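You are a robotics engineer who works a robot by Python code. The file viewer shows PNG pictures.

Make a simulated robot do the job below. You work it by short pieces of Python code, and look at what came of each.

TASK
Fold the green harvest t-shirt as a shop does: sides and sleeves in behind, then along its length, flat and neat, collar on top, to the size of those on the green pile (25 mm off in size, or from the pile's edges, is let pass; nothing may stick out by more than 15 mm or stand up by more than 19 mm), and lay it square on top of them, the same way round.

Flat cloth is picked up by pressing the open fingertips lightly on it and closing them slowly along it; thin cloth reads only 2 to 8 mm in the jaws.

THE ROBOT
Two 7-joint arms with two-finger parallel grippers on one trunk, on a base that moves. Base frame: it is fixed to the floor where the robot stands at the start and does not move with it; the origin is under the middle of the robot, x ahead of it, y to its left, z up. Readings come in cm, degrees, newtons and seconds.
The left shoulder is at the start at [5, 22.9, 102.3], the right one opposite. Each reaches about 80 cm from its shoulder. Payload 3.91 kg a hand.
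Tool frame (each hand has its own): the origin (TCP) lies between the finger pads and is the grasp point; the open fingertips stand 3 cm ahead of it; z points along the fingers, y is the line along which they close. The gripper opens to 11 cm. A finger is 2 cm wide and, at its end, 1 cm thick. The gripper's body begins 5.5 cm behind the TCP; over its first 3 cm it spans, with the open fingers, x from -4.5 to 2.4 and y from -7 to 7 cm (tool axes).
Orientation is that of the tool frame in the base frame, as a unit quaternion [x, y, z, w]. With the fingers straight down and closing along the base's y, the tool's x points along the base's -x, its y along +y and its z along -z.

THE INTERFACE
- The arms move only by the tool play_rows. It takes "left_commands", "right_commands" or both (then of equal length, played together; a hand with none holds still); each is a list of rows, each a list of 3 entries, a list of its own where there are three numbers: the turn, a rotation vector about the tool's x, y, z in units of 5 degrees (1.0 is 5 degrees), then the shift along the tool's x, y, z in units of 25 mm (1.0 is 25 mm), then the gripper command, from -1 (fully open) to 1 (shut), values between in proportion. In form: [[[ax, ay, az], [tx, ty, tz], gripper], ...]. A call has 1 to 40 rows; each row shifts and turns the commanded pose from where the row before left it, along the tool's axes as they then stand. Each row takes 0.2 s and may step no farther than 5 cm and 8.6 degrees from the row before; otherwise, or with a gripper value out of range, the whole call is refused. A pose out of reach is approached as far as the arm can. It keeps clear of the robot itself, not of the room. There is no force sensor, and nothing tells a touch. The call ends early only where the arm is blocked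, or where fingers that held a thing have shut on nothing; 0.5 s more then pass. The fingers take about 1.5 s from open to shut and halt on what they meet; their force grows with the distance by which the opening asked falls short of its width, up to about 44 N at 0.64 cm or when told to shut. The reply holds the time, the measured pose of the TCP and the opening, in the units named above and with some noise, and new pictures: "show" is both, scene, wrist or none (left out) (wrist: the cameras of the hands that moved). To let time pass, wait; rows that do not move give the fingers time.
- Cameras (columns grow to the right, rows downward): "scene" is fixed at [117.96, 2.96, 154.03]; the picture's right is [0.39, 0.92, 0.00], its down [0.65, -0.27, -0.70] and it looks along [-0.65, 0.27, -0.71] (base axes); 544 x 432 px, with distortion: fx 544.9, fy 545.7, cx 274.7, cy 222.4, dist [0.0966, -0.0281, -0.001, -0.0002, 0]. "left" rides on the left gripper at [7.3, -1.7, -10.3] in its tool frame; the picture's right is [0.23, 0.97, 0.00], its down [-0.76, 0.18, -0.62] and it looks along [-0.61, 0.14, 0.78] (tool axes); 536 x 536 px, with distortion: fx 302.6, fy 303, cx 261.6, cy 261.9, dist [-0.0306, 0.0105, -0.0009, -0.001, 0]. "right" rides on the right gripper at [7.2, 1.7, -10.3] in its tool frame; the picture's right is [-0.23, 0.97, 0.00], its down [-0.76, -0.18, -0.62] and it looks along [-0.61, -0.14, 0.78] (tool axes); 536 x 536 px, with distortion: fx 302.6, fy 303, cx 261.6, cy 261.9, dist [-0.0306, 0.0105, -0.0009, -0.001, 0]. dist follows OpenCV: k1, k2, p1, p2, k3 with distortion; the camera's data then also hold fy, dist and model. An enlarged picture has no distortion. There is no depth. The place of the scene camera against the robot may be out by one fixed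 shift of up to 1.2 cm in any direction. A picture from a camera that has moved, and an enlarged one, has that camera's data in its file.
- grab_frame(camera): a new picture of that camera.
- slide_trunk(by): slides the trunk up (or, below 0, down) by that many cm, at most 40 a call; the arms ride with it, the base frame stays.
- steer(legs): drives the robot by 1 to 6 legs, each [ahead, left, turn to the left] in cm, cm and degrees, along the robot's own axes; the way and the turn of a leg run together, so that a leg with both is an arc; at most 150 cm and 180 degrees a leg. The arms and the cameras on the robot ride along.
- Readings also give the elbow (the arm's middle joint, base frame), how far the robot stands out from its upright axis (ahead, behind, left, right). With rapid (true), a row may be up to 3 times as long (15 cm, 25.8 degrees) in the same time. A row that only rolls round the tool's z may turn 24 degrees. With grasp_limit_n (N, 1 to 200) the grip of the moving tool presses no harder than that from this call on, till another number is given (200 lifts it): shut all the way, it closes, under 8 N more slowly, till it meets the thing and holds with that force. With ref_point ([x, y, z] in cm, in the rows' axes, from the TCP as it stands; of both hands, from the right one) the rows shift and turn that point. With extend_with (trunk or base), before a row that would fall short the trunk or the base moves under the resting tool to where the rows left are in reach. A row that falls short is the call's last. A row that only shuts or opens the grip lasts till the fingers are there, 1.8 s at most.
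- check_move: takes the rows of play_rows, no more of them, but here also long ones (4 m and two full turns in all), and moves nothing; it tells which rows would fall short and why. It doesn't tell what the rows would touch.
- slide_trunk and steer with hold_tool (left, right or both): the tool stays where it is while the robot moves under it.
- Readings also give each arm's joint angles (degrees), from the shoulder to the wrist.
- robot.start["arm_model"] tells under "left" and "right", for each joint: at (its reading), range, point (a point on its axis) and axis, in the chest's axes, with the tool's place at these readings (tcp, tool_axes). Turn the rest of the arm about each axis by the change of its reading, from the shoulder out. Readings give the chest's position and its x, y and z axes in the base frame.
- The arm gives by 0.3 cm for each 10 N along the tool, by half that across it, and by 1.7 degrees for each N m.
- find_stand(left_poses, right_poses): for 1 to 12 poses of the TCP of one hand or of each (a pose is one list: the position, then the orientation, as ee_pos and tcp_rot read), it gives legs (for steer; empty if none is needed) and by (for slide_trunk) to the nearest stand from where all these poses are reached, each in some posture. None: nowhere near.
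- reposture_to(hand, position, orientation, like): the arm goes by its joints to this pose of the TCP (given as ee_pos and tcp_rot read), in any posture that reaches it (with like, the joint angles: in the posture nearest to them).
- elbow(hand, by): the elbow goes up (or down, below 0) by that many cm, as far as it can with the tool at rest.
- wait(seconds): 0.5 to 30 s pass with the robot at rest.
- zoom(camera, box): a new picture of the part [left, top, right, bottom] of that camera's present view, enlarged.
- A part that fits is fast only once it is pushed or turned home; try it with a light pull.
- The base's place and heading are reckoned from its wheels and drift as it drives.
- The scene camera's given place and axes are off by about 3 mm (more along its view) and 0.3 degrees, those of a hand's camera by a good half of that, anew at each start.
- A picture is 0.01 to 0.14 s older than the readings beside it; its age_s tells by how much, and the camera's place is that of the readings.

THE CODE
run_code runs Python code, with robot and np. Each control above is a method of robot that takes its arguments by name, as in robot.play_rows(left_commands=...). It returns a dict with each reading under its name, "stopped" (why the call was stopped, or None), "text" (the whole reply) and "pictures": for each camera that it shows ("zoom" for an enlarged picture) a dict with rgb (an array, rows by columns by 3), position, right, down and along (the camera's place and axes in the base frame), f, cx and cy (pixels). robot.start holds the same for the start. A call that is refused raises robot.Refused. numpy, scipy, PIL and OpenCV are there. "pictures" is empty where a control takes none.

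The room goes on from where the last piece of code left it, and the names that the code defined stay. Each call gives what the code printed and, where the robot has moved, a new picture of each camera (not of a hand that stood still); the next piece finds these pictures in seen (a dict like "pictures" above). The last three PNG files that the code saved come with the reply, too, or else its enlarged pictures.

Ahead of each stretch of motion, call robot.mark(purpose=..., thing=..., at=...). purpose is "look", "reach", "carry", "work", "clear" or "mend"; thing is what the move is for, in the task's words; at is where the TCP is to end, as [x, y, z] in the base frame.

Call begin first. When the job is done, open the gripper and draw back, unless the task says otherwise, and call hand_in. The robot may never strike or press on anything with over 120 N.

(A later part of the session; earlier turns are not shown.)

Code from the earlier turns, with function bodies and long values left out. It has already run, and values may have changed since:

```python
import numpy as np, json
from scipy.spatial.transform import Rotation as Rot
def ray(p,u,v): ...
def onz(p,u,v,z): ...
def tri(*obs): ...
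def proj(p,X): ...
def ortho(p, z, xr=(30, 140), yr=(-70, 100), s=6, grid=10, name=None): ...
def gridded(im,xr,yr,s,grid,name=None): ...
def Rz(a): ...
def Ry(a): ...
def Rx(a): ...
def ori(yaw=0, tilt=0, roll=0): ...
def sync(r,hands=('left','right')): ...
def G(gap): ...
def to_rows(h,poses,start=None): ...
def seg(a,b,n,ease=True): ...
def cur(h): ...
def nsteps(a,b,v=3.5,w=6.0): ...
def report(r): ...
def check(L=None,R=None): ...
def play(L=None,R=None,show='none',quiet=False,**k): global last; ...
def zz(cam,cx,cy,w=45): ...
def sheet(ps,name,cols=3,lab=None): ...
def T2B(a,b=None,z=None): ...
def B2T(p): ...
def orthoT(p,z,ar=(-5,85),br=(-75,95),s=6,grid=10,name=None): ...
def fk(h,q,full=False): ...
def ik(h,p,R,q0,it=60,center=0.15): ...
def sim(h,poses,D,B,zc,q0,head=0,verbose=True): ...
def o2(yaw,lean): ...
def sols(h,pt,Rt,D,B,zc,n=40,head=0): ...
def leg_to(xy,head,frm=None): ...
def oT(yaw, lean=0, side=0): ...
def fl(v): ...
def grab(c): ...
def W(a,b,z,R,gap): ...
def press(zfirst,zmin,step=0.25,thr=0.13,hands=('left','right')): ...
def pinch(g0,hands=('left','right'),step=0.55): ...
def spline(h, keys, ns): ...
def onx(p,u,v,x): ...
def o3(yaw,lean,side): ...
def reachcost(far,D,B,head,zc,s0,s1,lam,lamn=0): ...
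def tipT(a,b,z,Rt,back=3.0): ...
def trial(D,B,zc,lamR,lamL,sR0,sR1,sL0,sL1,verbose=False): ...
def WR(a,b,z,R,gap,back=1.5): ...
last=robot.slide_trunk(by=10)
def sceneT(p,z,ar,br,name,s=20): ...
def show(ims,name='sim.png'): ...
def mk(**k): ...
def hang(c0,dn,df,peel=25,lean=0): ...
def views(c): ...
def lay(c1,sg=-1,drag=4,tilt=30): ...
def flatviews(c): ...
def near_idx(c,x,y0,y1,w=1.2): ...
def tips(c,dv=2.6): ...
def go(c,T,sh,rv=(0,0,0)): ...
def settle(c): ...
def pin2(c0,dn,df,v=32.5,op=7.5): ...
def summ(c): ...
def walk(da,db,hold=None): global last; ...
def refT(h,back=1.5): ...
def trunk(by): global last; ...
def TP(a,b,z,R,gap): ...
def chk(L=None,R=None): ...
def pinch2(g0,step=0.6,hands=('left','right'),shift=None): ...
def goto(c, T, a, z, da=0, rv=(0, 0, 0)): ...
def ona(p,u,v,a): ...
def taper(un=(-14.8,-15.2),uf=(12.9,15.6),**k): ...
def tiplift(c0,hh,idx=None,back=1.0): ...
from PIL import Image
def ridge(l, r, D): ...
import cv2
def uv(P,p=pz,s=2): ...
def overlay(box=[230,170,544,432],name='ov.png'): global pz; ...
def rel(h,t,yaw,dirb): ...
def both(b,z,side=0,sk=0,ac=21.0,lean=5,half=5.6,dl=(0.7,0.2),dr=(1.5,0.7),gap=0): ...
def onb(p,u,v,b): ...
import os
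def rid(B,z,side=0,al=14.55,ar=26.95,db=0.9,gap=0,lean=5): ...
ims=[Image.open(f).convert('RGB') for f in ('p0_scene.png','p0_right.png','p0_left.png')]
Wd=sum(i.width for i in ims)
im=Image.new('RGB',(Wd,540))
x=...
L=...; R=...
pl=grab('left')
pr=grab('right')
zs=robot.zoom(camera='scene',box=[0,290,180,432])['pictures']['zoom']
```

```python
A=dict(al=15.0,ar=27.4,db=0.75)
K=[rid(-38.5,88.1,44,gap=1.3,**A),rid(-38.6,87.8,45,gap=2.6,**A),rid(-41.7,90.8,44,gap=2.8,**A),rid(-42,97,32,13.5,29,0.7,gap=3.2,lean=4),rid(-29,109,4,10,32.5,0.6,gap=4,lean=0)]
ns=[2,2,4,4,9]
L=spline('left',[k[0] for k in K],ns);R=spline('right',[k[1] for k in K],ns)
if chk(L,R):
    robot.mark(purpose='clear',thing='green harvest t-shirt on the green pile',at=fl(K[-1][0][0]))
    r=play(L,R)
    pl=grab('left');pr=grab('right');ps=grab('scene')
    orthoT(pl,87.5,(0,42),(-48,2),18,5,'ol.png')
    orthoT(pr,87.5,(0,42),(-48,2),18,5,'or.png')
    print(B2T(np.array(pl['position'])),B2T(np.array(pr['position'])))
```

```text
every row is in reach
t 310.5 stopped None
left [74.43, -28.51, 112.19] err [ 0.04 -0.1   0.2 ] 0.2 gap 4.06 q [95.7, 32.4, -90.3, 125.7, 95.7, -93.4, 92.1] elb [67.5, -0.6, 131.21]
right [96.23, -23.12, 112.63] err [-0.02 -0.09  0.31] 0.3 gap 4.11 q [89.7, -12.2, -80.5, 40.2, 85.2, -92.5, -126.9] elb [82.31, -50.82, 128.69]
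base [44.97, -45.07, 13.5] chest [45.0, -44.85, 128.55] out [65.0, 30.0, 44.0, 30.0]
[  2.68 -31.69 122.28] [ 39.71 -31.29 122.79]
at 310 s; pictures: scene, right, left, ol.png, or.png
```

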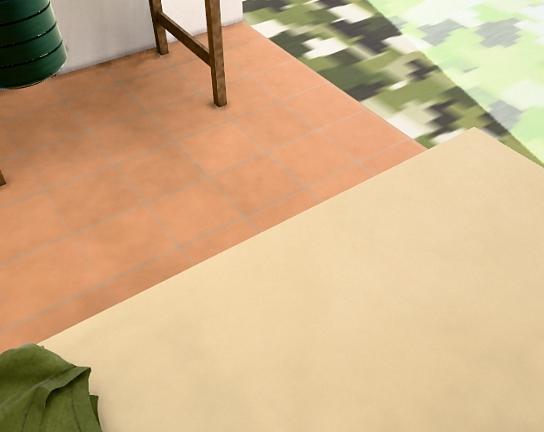

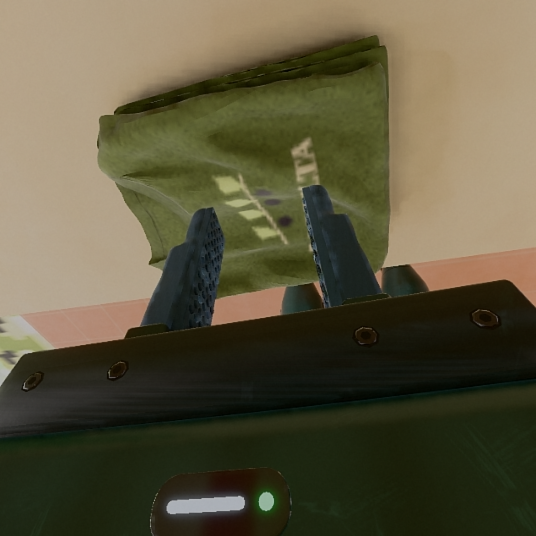

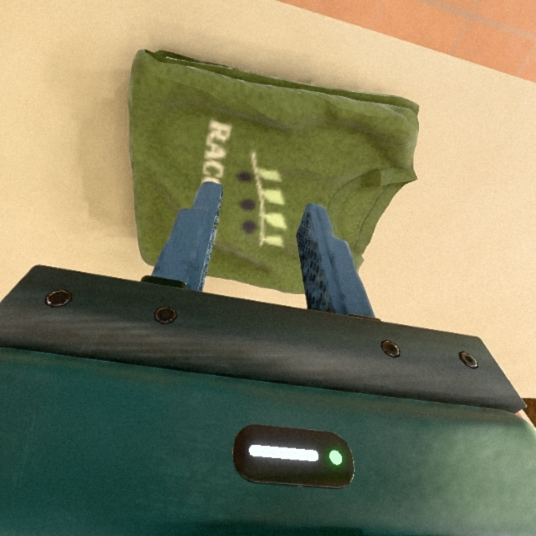

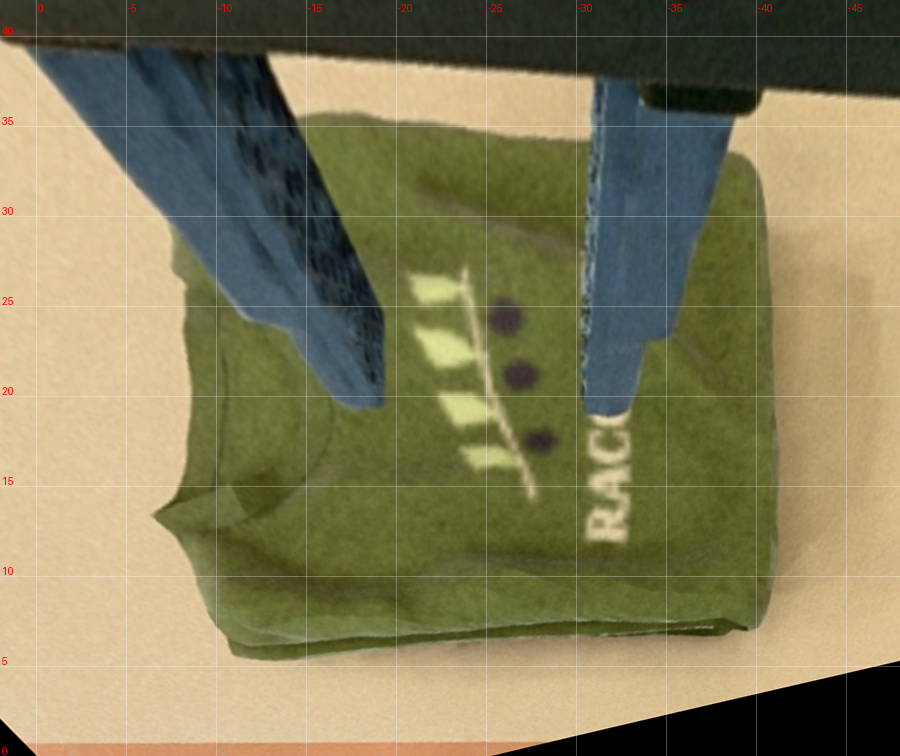

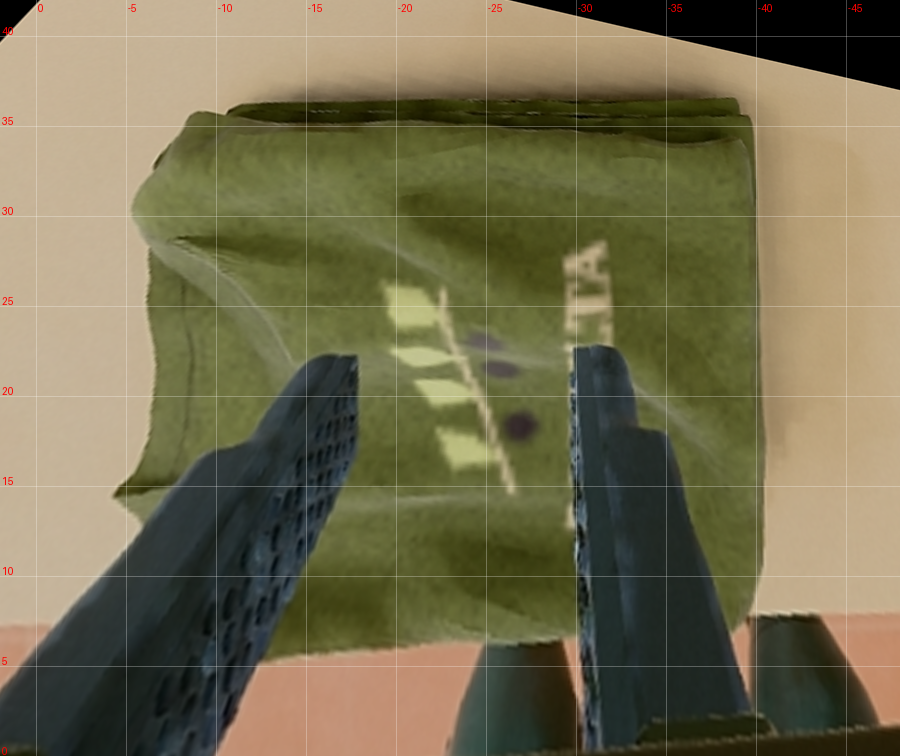

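```python
ZL=robot.zoom(camera='left',box=[115,20,435,340])['pictures']['zoom']
ZR=robot.zoom(camera='right',box=[85,15,405,335])['pictures']['zoom']
ZS=robot.zoom(camera='scene',box=[0,335,120,432])['pictures']['zoom']
for p,n in((ZL,'zl.png'),(ZR,'zr.png'),(ZS,'zp.png')): Image.fromarray(cv2.resize(p['rgb'],None,fx=1.8,fy=1.8,interpolation=cv2.INTER_CUBIC)).save(n)
```

```text
at 310 s; pictures: zl.png, zr.png, zp.png
```

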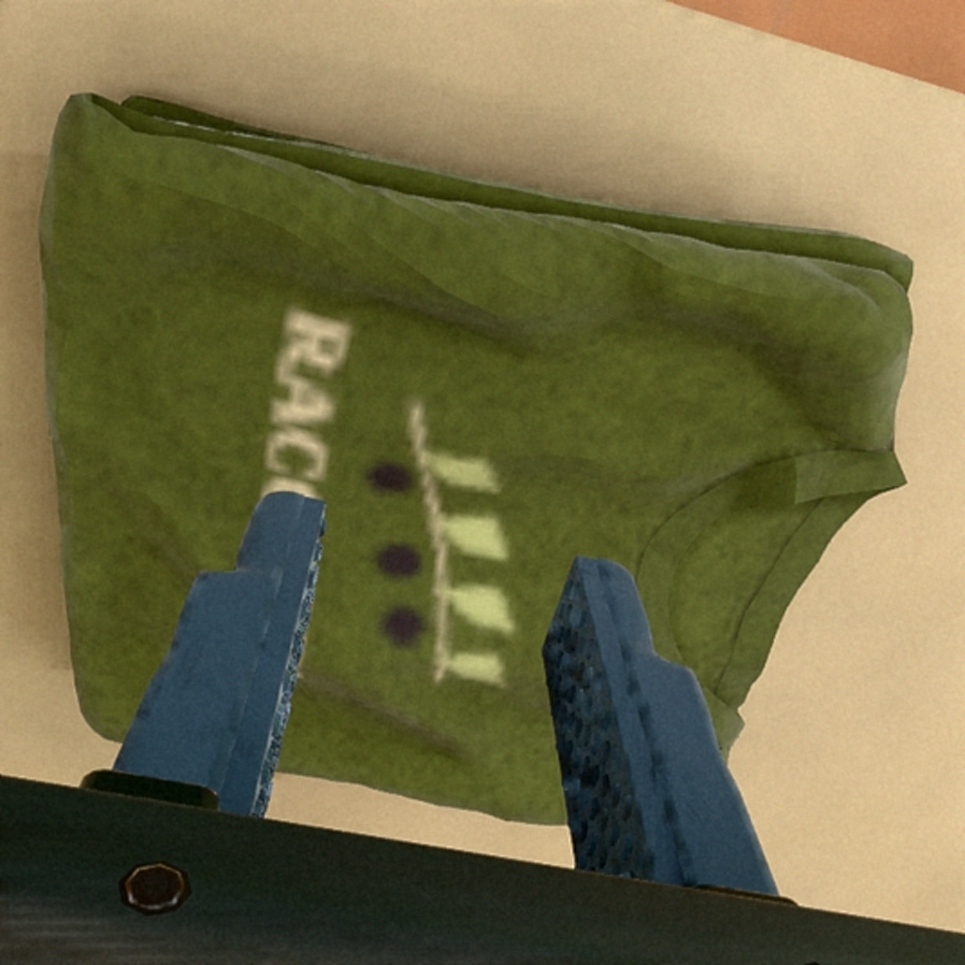

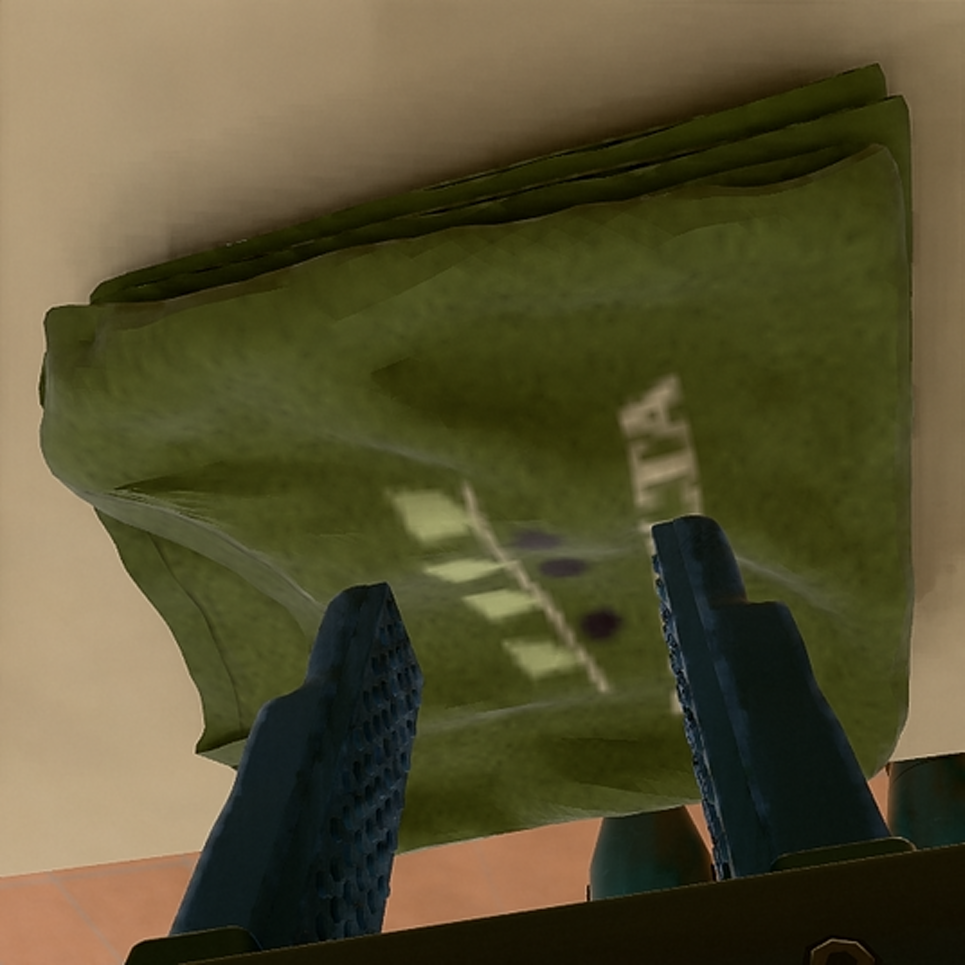

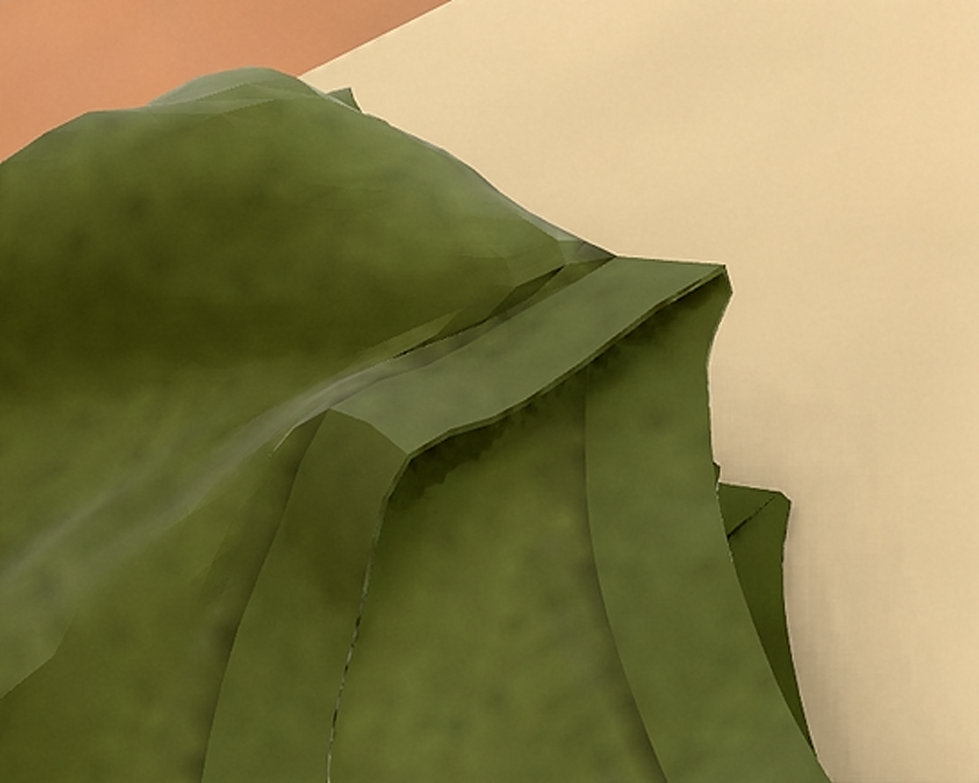

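```python
pairs=[('ol1',(388,476),(602,624)),('ol2',(398,560),(562,567)),('ol3',(402,624),(537,540)),('stem near',(415,402),(605,690)),('stem far',(441,678),(467,484)),('tip',(905,484),(197,752))]
for n,a,b in pairs:
    X,e=tri((ZL,a[0]/1.8,a[1]/1.8),(ZR,b[0]/1.8,b[1]/1.8));z=X[2]
    print(n,B2T(X).round(1),e,B2T(onz(ZL,a[0]/1.8,a[1]/1.8,z)).round(1),B2T(onz(ZR,b[0]/1.8,b[1]/1.8,z)).round(1))
print('tip S-L',[B2T(tri((ZS,726/1.8,266/1.8),(ZL,905/1.8,484/1.8))[0]),B2T(tri((ZS,726/1.8,266/1.8),(ZR,197/1.8,752/1.8))[0])])
# average several enlarged pictures to cut the grain
def avgzoom(cam,box,n=4):
    P=[robot.zoom(camera=cam,box=box)['pictures']['zoom'] for _ in range(n)]
    p=dict(P[0]);p['rgb']=np.mean([q['rgb'].astype(np.float32) for q in P],0);return p
AL=avgzoom('left',[115,20,435,340]);AR=avgzoom('right',[85,15,405,335])
from scipy.ndimage import gaussian_filter as gf
aa=np.arange(3,39,0.1);bb=np.arange(-3,-44,-0.1);Ag,Bg=np.meshgrid(aa,bb,indexing='ij')
O=T2B(0,0,0);ea=T2B(1,0,0)-O;eb=T2B(0,1,0)-O
def samp(p,A_,B_,z):
    X=O+A_[...,None]*ea+B_[...,None]*eb;X=X.copy();X[...,2]=z
    u=proj(p,X.reshape(-1,3)).reshape(A_.shape+(2,)).astype(np.float32)
    return cv2.remap(p['rgb'].astype(np.float32),u[...,0],u[...,1],cv2.INTER_LINEAR)
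def feat(im):
    g=np.log(im[...,1]+5);m=((im[...,1]>im[...,2]*1.25)&(im[...,1]>im[...,0]*1.0)).astype(np.float32)
    m=cv2.erode(m,np.ones((5,5)))
    s=gf(g*m,1.2)/(gf(m,1.2)+1e-6);l=gf(g*m,5)/(gf(m,5)+1e-6)
    return np.clip(s-l,-0.05,0.05)*m,m
zsr=np.arange(85,93.01,0.1)
FL=[feat(samp(AL,Ag,Bg,z)) for z in zsr]
res={}
for k in (0,):
  for db0 in (0.8,1.0,1.2):
    for sl in (0.02,0.035,0.05):
        C=[]
        for i,z in enumerate(zsr[::2]):
            fr,mr=feat(samp(AR,Ag+0.5,Bg+db0+sl*(Bg+30),z+0.3));fl_,ml=FL[2*i];m=ml*mr
            n=gf(fl_*fr*m,9);d=np.sqrt(gf(fl_**2*m,9)*gf(fr**2*m,9))+1e-9;C.append(n/d*(gf(m,9)>0.5))
        C=np.array(C);res[db0,sl]=C.max(0)[C.max(0)>0].mean();print(db0,sl,round(res[db0,sl],3))
```

```text
ol1 [ 17.8 -27.4  86.7] [np.float64(0.52), np.float64(0.52)] [ 17.8 -27.9  86.7] [ 17.8 -26.9  86.7]
ol2 [ 21.3 -26.3  87.2] [np.float64(0.54), np.float64(0.54)] [ 21.3 -26.8  87.2] [ 21.3 -25.7  87.2]
ol3 [ 23.6 -25.7  88.8] [np.float64(0.51), np.float64(0.51)] [ 23.5 -26.3  88.8] [ 23.6 -25.2  88.8]
stem near [ 14.4 -27.   87.2] [np.float64(0.55), np.float64(0.55)] [ 14.4 -27.5  87.2] [ 14.4 -26.4  87.2]
stem far [ 26.4 -23.4  88.5] [np.float64(0.43), np.float64(0.43)] [ 26.3 -23.8  88.5] [ 26.3 -22.9  88.5]
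tip [14.  -4.6 86.5] [np.float64(0.82), np.float64(0.82)] [13.8 -5.6 86.5] [13.6 -3.6 86.5]
tip S-L [array([13.44, -6.04, 87.34]), array([15.54, -5.97, 89.86])]
0.8 0.02 0.39
0.8 0.035 0.419
0.8 0.05 0.425
1.0 0.02 0.429
1.0 0.035 0.465
1.0 0.05 0.396
1.2 0.02 0.417
1.2 0.035 0.396
1.2 0.05 0.381
at 310 s; pictures: 349_zoom.png, 350_zoom.png, 351_zoom.png
```

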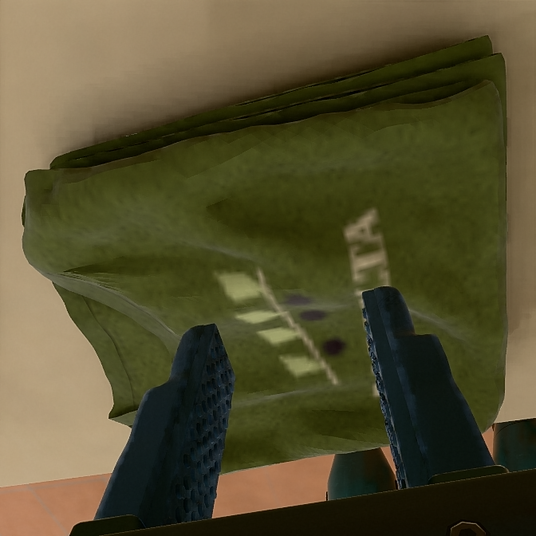

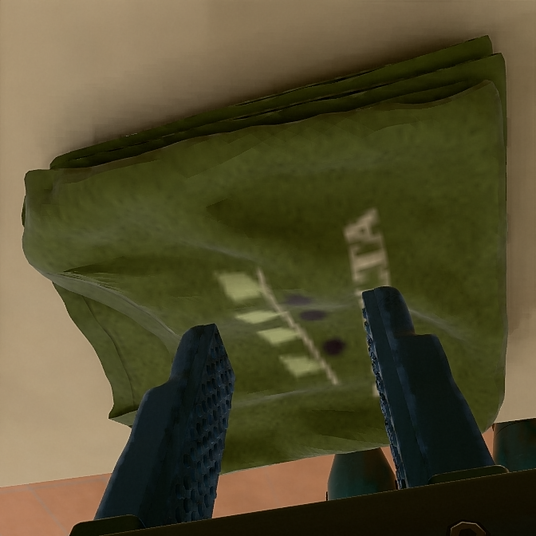

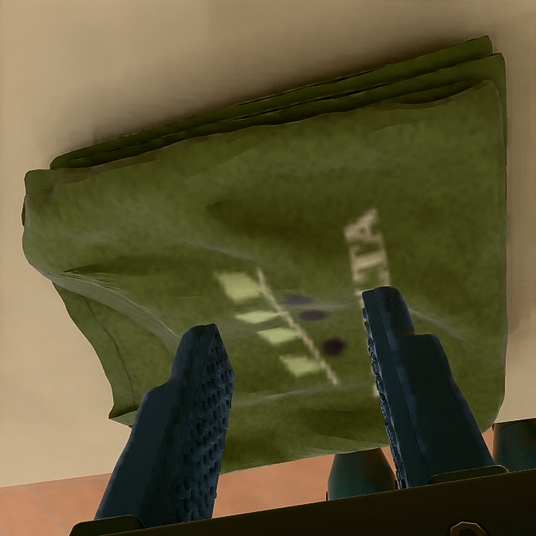

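```python
def volume(db0,sl,sa,step=1,sig=6):
    C=[];M=[]
    for i in range(0,len(zsr),step):
        z=zsr[i]
        fr,mr=feat(samp(AR,Ag+0.5,Bg+db0+sl*(Bg+30)+sa*(Ag-20),z+0.3));fl_,ml=FL[i];m=ml*mr
        n=gf(fl_*fr*m,sig);d=np.sqrt(gf(fl_**2*m,sig)*gf(fr**2*m,sig))+1e-9;ok=(gf(m,sig)>0.5);C.append(n/d*ok);M.append(ok)
    return np.array(C),np.array(M)
best=None
for db0,sl,sa in [(0.95,0.035,-0.015),(0.95,0.035,0),(0.95,0.035,0.015),(0.88,0.038,-0.015),(0.95,0.035,-0.03)]:
    C,M=volume(db0,sl,sa,2,9);s=C.max(0)[C.max(0)>0].mean();print(db0,sl,sa,round(s,3))
    if best is None or s>best[0]: best=(s,db0,sl,sa)
C,M=volume(*best[1:])
C=C[:,::3,::3];M=M[:,::3,::3]
cost=np.where(M,1-C,0.75)
def sgm(cost,P=0.035,cap=0.9):
    nz=cost.shape[0];D=np.abs(np.arange(nz)[:,None]-np.arange(nz)[None]);Pen=np.minimum(P*D**1.3,cap*3)
    tot=np.zeros_like(cost)
    for ax in(1,2):
        c=np.moveaxis(cost,ax,0)
        for dr in(1,-1):
            cc=c[::dr];Lr=np.zeros_like(cc);Lr[0]=cc[0]
            for i in range(1,len(cc)):
                pv=Lr[i-1];m=(pv[None]+Pen[:,:,None]).min(1);Lr[i]=cc[i]+m-pv.min(0)
            tot+=np.moveaxis(Lr[::dr],0,ax)
    return tot
T_=sgm(cost);I=T_.argmin(0);Hm=zsr[I];conf=np.take_along_axis(C,I[None],0)[0]
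def hshow(Hm,conf,name,lo=85.5,hi=91.5,thr=0.25):
    col=cv2.applyColorMap(np.clip((Hm-lo)/(hi-lo)*255,0,255).astype(np.uint8),cv2.COLORMAP_JET)[...,::-1].copy();col[conf<thr]=60
    col=cv2.resize(col[::-1],None,fx=7,fy=7,interpolation=cv2.INTER_NEAREST);H_=col.shape[0]
    for a in np.arange(6,38,2.4):
        for b in np.arange(-6,-43,-3):
            i=int(round((a-3)/0.3));j=int(round((-3-b)/0.3))
            if conf[i,j]>=thr: cv2.putText(col,'%.1f'%(Hm[i,j]-80),(j*7-12,H_-i*7),0,0.42,(0,0,0),1,cv2.LINE_AA)
    for a in range(5,39,5): cv2.putText(col,str(a),(2,H_-int((a-3)/0.3*7)),0,0.5,(255,255,255),1)
    for b in range(-5,-44,-5): cv2.putText(col,str(b),(int((-3-b)/0.3*7)-10,14),0,0.5,(255,255,255),1)
    Image.fromarray(col).save(name)
hshow(Hm,conf,'hm.png')
g=conf>0.3;print(np.percentile(Hm[g],[5,25,50,75,90,95,99]))
```

```text
0.95 0.035 -0.015 0.468
0.95 0.035 0 0.466
0.95 0.035 0.015 0.444
0.88 0.038 -0.015 0.453
0.95 0.035 -0.03 0.44
[86.3 87.2 87.9 88.7 89.4 89.9 92.2]
at 310 s; pictures: hm.png
```

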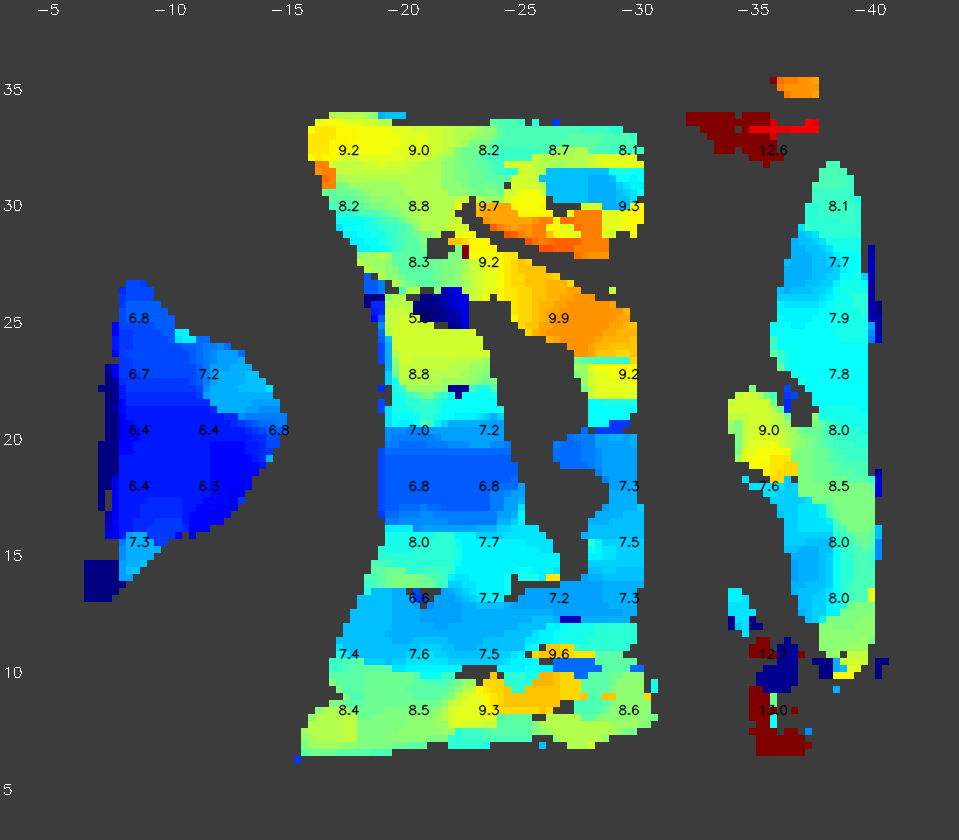

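```python
def campose(h,pnow,pos,R):
    # camera of hand h for another tool pose
    Rn=Rot.from_quat(last[h+'_tcp_rot']);Pn=np.array(last[h+'_ee_pos']);q=dict(pnow)
    for k in('right','down','along'): q[k]=R.apply(Rn.inv().apply(pnow[k]))
    q['position']=np.array(pos)+R.apply(Rn.inv().apply(np.array(pnow['position'])-Pn));return q
cl=campose('left',pl,[81.43,-38.36,91.21],oT(0,5,42));cr=campose('right',pr,[93.88,-34.86,91.61],oT(180,-5,42))
print(B2T(cl['position']),B2T(cr['position']))
for n,c,u,v,bs in [('R far sh',cr,10,70,(-8,-10,-13)),('R far sh',cr,17,92,(-8,-10,-13)),('R near sh',cr,148,275,(-10,-12,-15)),('L near sh',cl,508,62,(-11,-13,-15)),('L far sh',cl,388,250,(-8,-10,-13)),('L far sh',cl,365,280,(-10,-13,-16))]:
    print(n,[onb(c,u,v,b).round(1).tolist() for b in bs])
# near shoulder: scene and left
for n,a,b in [('hem corner',(350,90),(912,258))]:
    X,e=tri((ZS,a[0]/1.8,a[1]/1.8),(ZL,b[0]/1.8,b[1]/1.8));print(n,B2T(X),e)
print([ona(ZS,255/1.8,68/1.8,a).round(1).tolist() for a in (6,7,8)],[ona(ZS,100/1.8,112/1.8,a).round(1).tolist() for a in (6,7,8)])
print(sorted(os.listdir('.'))[-60:])
```

```text
[  6.54 -48.06  97.16] [ 35.76 -47.5   97.57]
R far sh [[35.1, -8.0, 88.9], [35.1, -10.0, 89.4], [35.2, -13.0, 90.0]]
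R far sh [[33.4, -8.0, 89.6], [33.5, -10.0, 90.0], [33.7, -13.0, 90.6]]
R near sh [[8.7, -10.0, 89.8], [10.2, -12.0, 90.2], [12.3, -15.0, 90.8]]
L near sh [[6.9, -11.0, 88.4], [6.9, -13.0, 88.9], [6.8, -15.0, 89.3]]
L far sh [[30.8, -8.0, 88.4], [29.6, -10.0, 88.8], [27.7, -13.0, 89.5]]
L far sh [[36.1, -10.0, 88.6], [33.8, -13.0, 89.2], [31.4, -16.0, 89.9]]
hem corner [  5.58 -10.06  86.22] [np.float64(0.15), np.float64(0.15)]
[[6.0, -11.1, 88.6], [7.0, -11.0, 89.8], [8.0, -10.9, 91.1]] [[6.0, -13.4, 89.4], [7.0, -13.3, 90.6], [8.0, -13.2, 91.8]]
['.link', '.mark', '.new', '.shown', '__pycache__', 'all0.png', 'hm.png', 'l.png', 'mycloth.py', 'now.json', 'o0.png', 'o1.png', 'o2.png', 'o3.png', 'o_left.png', 'o_right.png', 'o_scene.png', 'ol.png', 'op.png', 'or.png', 'ov.png', 'p0_left.png', 'p0_right.png', 'p0_scene.png', 'pics', 'printed.txt', 'r.png', 's.png', 's1.png', 's2.png', 'sim.png', 'sim2.png', 'sim_packet.png', 'sim_strip.png', 't1.png', 'zl.png', 'zp.png', 'zr.png']
at 310 s; pictures: none, as the robot has not moved
```

```python
last=robot.wait(seconds=0.5);sync(last)
print(refT('left',3),refT('right',3))
RLp=oT(0,0,0);RRp=oT(180,0,0)
KL=[TP(8.8,-16,95,RLp,3.0),TP(8.8,-13.6,88.2,RLp,3.0)]
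KR=[TP(31.4,-27.2,96,RRp,4.0),TP(31.2,-27.0,88.4,RRp,4.0)]
L=spline('left',KL,[8,6]);R=spline('right',KR,[8,6])
if chk(L,R):
    robot.mark(purpose='work',thing='green harvest t-shirt: smooth and pat it flat',at=fl(T2B(31.2,-27,90)))
    play(L,R)
    r=press({'left':90.6,'right':90.7},89.0,step=0.3,thr=0.1)
```

```text
[ 10.02 -29.1  109.19] [ 32.45 -28.46 109.63]
right hand would fall short: row 11, 13 (row 11: joint 2 at its end (1 is at the shoulder); short by 0.7 cm and 0.0 degrees; the last pose is in reach with the trunk moved by -5.0 cm; with extend_with the robot looks for a place from which the rows are in reach)
at 311 s; pictures: scene
```

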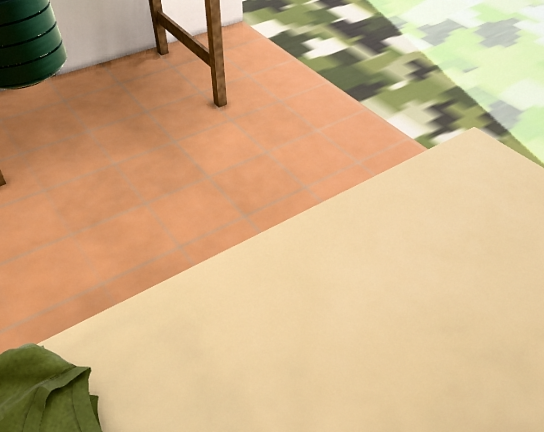

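```python
RRp=oT(180,14,0)
KR=[TP(31.4,-27.2,96,oT(180,11,0),4.0),TP(31.2,-27.0,88.4,RRp,4.0)]
R=spline('right',KR,[8,6])
if chk(L+[L[-1]]*2,R+[TP(31.2,-27,86.3,RRp,4),TP(33,-27.5,86.5,RRp,4)]):
    robot.mark(purpose='work',thing='green harvest t-shirt: smooth and pat it flat',at=fl(T2B(31.2,-27,90)))
    play(L,R)
    r=press({'left':90.6,'right':90.7},89.0,step=0.3,thr=0.1)
    print(refT('left',3),refT('right',3))
    ZS2=robot.zoom(camera='scene',box=[0,335,120,432])['pictures']['zoom']
```

```text
every row is in reach
t 314.3 stopped None
left [69.84, -13.39, 91.16] err [-0.06  0.02 -0.04] 0.3 gap 2.99 q [72.5, 62.3, -110.0, 123.7, 61.6, -66.3, 68.1] elb [53.12, 7.99, 123.1]
right [93.97, -21.88, 91.28] err [ 0.04  0.01 -0.03] 0.3 gap 4.11 q [70.8, -15.0, -99.8, 43.0, 66.6, -67.5, -113.2] elb [79.82, -49.9, 118.61]
base [44.97, -45.07, 13.5] chest [44.98, -44.83, 128.55] out [60.0, 30.0, 56.0, 30.0]
{'left': 90.6, 'right': 90.7} {'left': 0.04, 'right': -0.02}
{'left': 90.3, 'right': 90.4} {'left': 0.06, 'right': -0.06}
{'left': 90.0, 'right': 90.1} {'left': 0.08, 'right': 0.01}
{'left': 89.7, 'right': 89.8} {'left': 0.01, 'right': 0.04}
{'left': 89.4, 'right': 89.5} {'left': 0.0, 'right': 0.02}
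{'left': 89.1, 'right': 89.2} {'left': -0.0, 'right': 0.01}
[  8.8 -13.6  86.1] [ 31.2  -27.    86.29]
at 320 s; pictures: scene, right, left, 363_zoom.png
```

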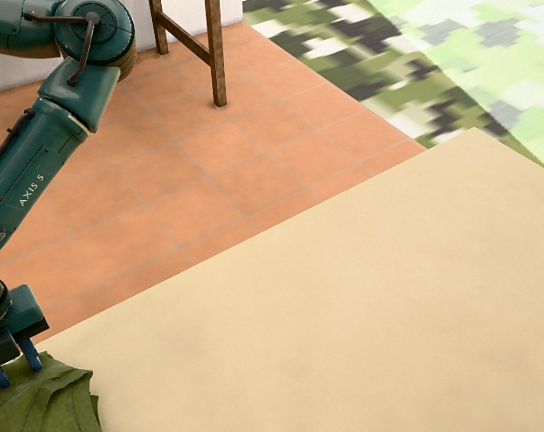

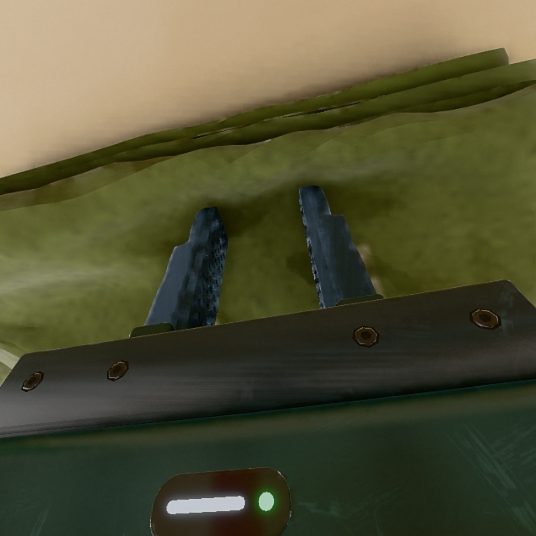

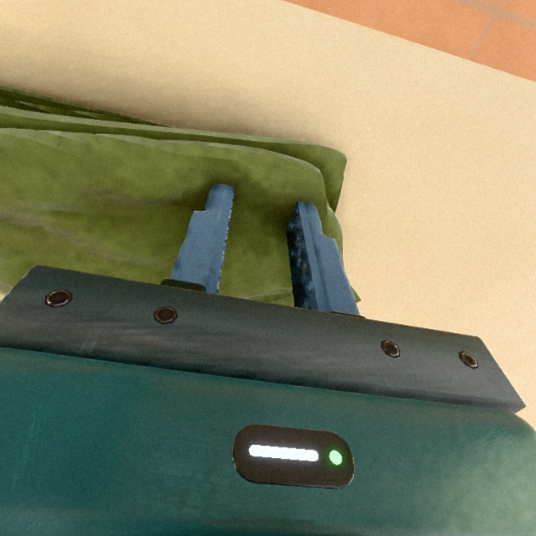

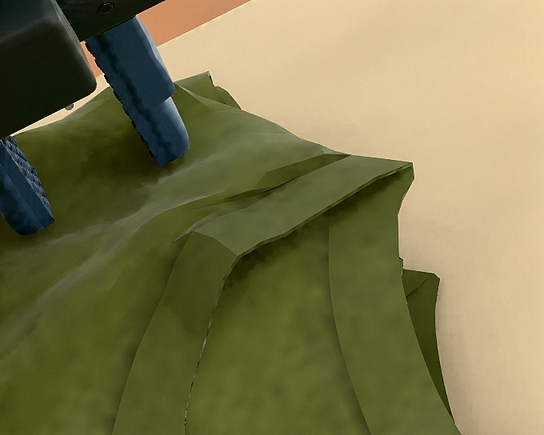

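```python
r=press({'left':88.8,'right':88.9},87.6,step=0.3,thr=0.12)
print(refT('left',3),refT('right',3))
ZS2=robot.zoom(camera='scene',box=[0,335,120,432])['pictures']['zoom']
```

```text
{'left': 88.8, 'right': 88.9} {'left': -0.03, 'right': 0.05}
{'left': 88.5, 'right': 88.6} {'left': 0.0, 'right': 0.04}
{'left': 88.2, 'right': 88.3} {'left': 0.05, 'right': 0.08}
{'left': 87.9, 'right': 88.0} {'left': 0.08, 'right': 0.07}
{'left': 87.6, 'right': 87.7} {'left': 0.06, 'right': 0.12}
[  8.8 -13.6  84.6] [ 31.2  -27.    84.79]
at 326 s; pictures: scene, right, left, 370_zoom.png
```

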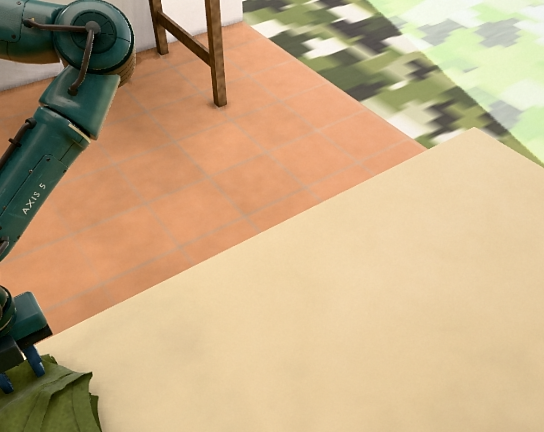

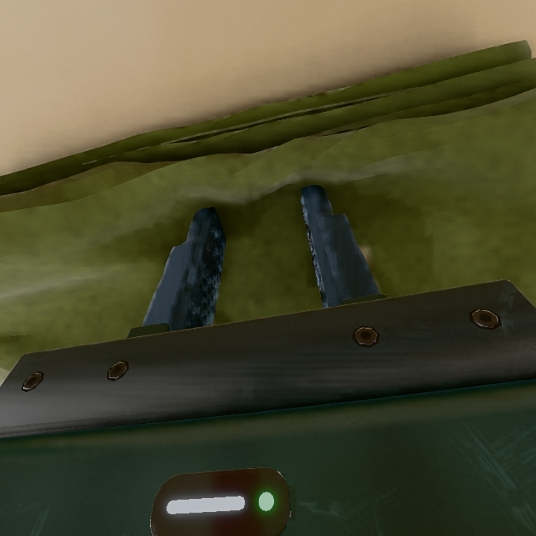

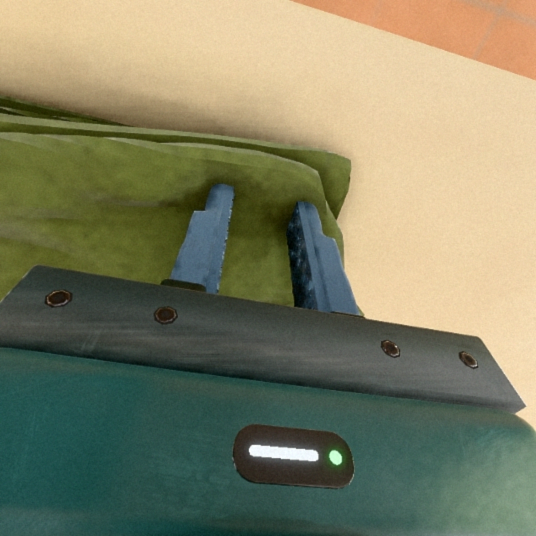

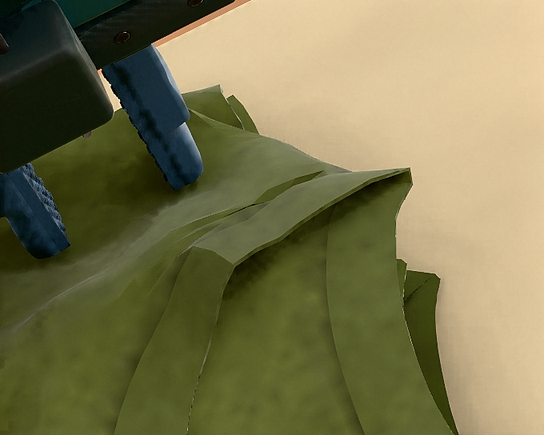

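```python
KR=[TP(31.5,-27.1,85.2,RRp,4),TP(32.7,-27.6,85.3,RRp,4),TP(32.7,-27.7,91,RRp,4),TP(32.6,-28.2,98,oT(180,9,2),6),TP(32.5,-28.4,109.3,oT(180,0,4),11)]
KL=[TP(8.8,-13.6,84.6,RLp,3),TP(8.8,-13.6,84.6,RLp,3),TP(8.8,-13.6,91,RLp,3),TP(9.2,-17,98,oT(0,0,2),5),TP(10,-29,109,oT(0,0,4),11)]
ns=[1,4,4,3,7]
L=spline('left',KL,ns);R=spline('right',KR,ns)
if chk(L,R):
    r=play(L,R)
    pl=grab('left');pr=grab('right');ps=grab('scene')
    AL=avgzoom('left',[115,20,435,340]);AR=avgzoom('right',[85,15,405,335])
    ZS2=robot.zoom(camera='scene',box=[0,335,120,432])['pictures']['zoom']
    for p,n in((AL,'zl.png'),(AR,'zr.png'),(ZS2,'zp.png')): Image.fromarray(cv2.resize(np.clip(p['rgb'],0,255).astype(np.uint8),None,fx=1.8,fy=1.8,interpolation=cv2.INTER_CUBIC)).save(n)
```

```text
every row is in reach
t 331.4 stopped None
left [74.33, -28.43, 112.05] err [-0.06 -0.02  0.06] 0.4 gap 11.0 q [95.7, 32.5, -90.6, 125.9, 95.6, -93.4, 92.6] elb [67.4, -0.6, 131.21]
right [96.25, -22.94, 112.3] err [0.   0.09 0.01] 0.4 gap 11.0 q [89.5, -12.8, -80.7, 39.4, 84.4, -92.4, -126.6] elb [82.1, -50.51, 128.62]
base [44.97, -45.07, 13.5] chest [44.99, -44.83, 128.55] out [65.0, 30.0, 44.0, 30.0]
at 331 s; pictures: scene, right, left, zl.png, zr.png, zp.png
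```

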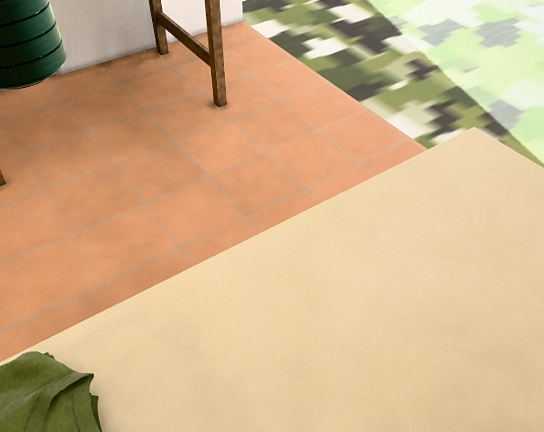

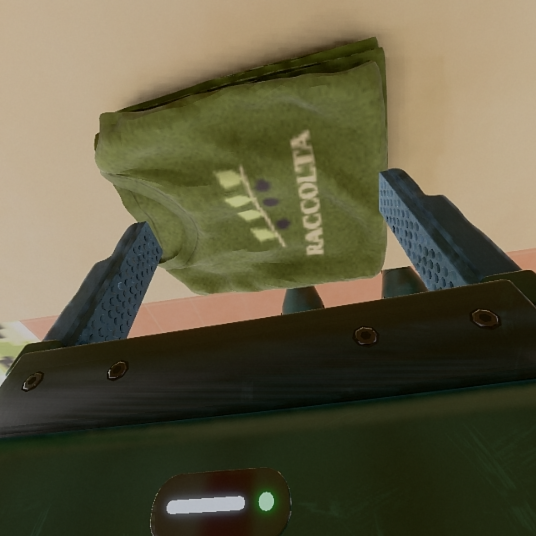

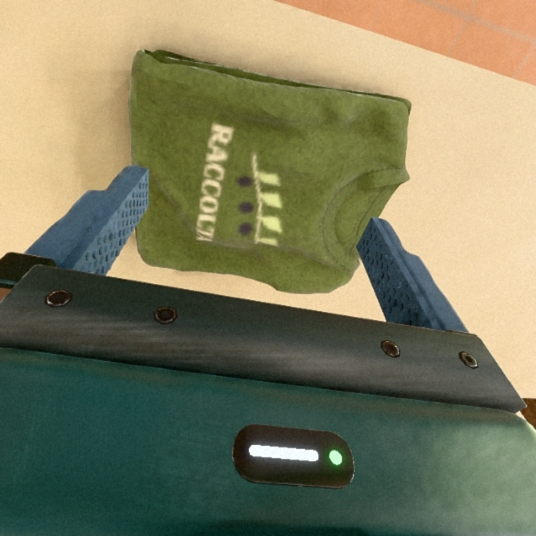

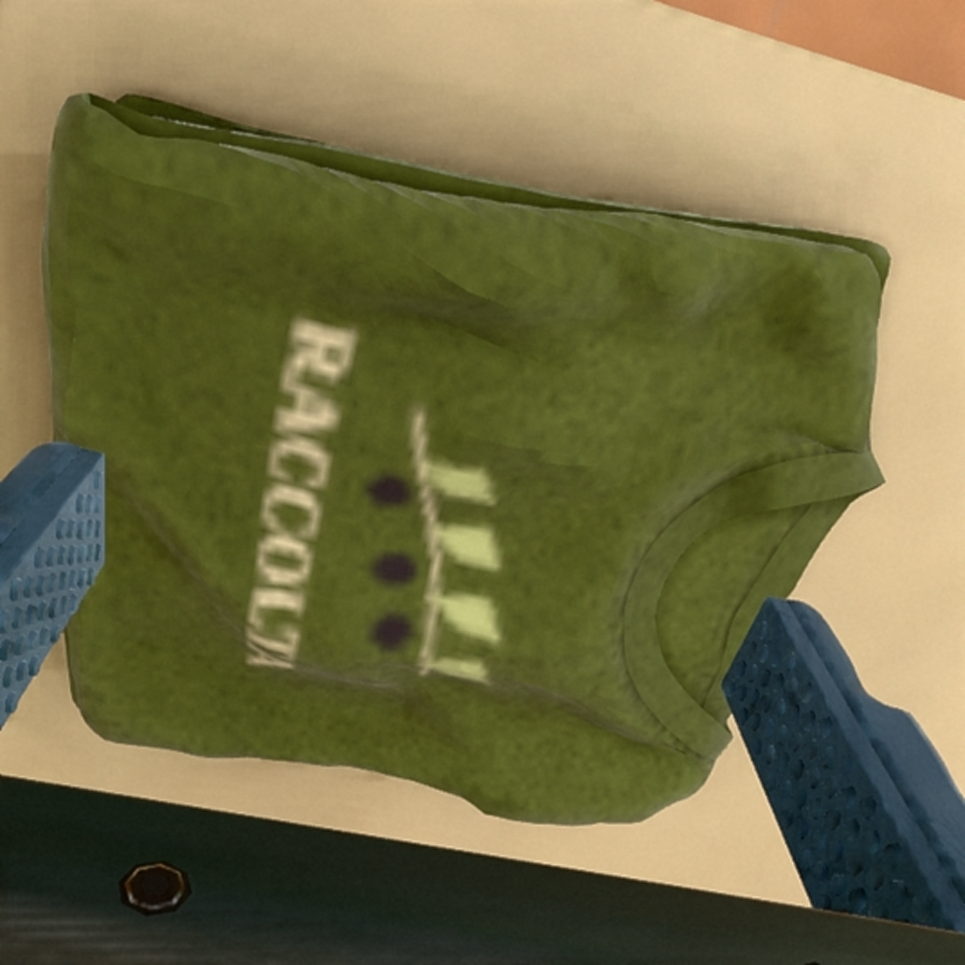

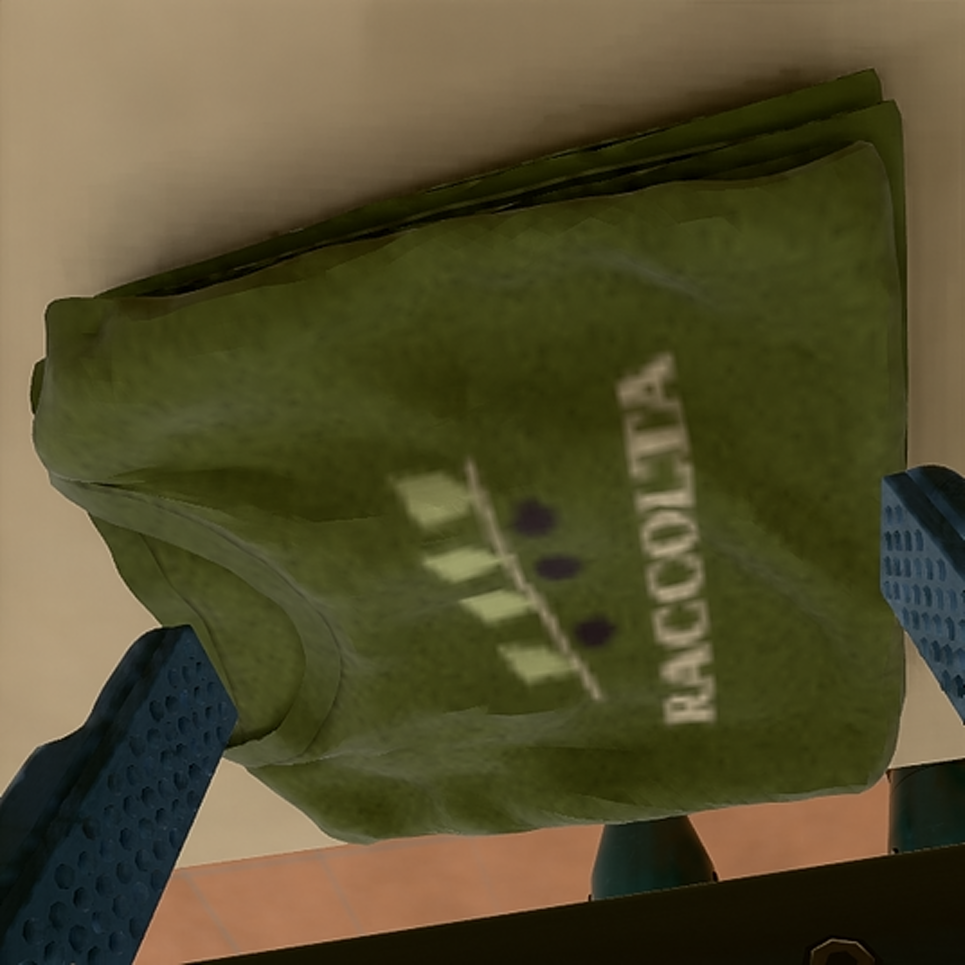

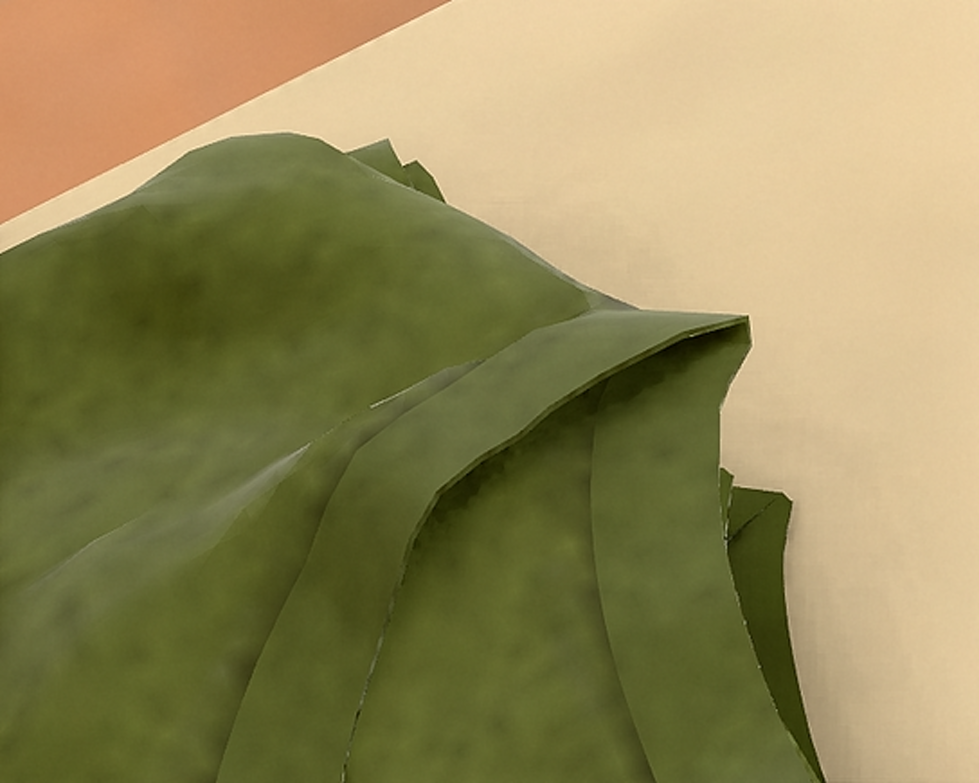

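```python
def feat(im):
    g=np.log(im[...,1]+5);m=((im[...,1]>im[...,2]*1.25)&(im[...,1]>im[...,0]*1.0)).astype(np.float32)
    m=cv2.erode(m,np.ones((5,5)))
    s=gf(g*m,1.0)/(gf(m,1.0)+1e-6);l=gf(g*m,4)/(gf(m,4)+1e-6)
    return np.clip(s-l,-0.04,0.04)*m,m
zsr=np.arange(84.5,91.61,0.1)
def heightmap(name='hm.png',cands=None):
    global FL,Hm,conf,best
    FL=[feat(samp(AL,Ag,Bg,z)) for z in zsr]
    best=None
    for db0,sl,sa in cands or [(d,s,t) for d in (0.75,0.9,1.05,1.2) for s in (0.025,0.04) for t in (-0.01,)]:
        C,M=volume(db0,sl,sa,2,9);s=C.max(0)[C.max(0)>0].mean()
        if best is None or s>best[0]: best=(s,db0,sl,sa)
    _,d,s_,t=best
    for db0,sl,sa in [(d+0.07,s_,t),(d-0.07,s_,t),(d,s_+0.007,t),(d,s_-0.007,t),(d,s_,t+0.012),(d,s_,t-0.012)]:
        C,M=volume(db0,sl,sa,2,9);s=C.max(0)[C.max(0)>0].mean()
        if s>best[0]: best=(s,db0,sl,sa)
    print(best)
    C,M=volume(*best[1:]);C=C[:,::3,::3];M=M[:,::3,::3]
    T_=sgm(np.where(M,1-C,0.75),P=0.05);I=T_.argmin(0);Hm=zsr[I];conf=np.take_along_axis(C,I[None],0)[0]
    hshow(Hm,conf,name,lo=85,hi=91,thr=0.2);g=conf>0.3;print(np.percentile(Hm[g],[5,25,50,75,90,95,99]))
heightmap()
orthoT(pl,87.3,(0,42),(-48,2),18,5,'ol.png')
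orthoT(pr,87.6,(0,42),(-48,2),18,5,'or.png')
```

```text
(np.float32(0.4464175), 0.98, 0.025, -0.01)
[85.6 86.8 87.3 87.9 88.5 88.9 89.4]
at 331 s; pictures: hm.png, ol.png, or.png
```

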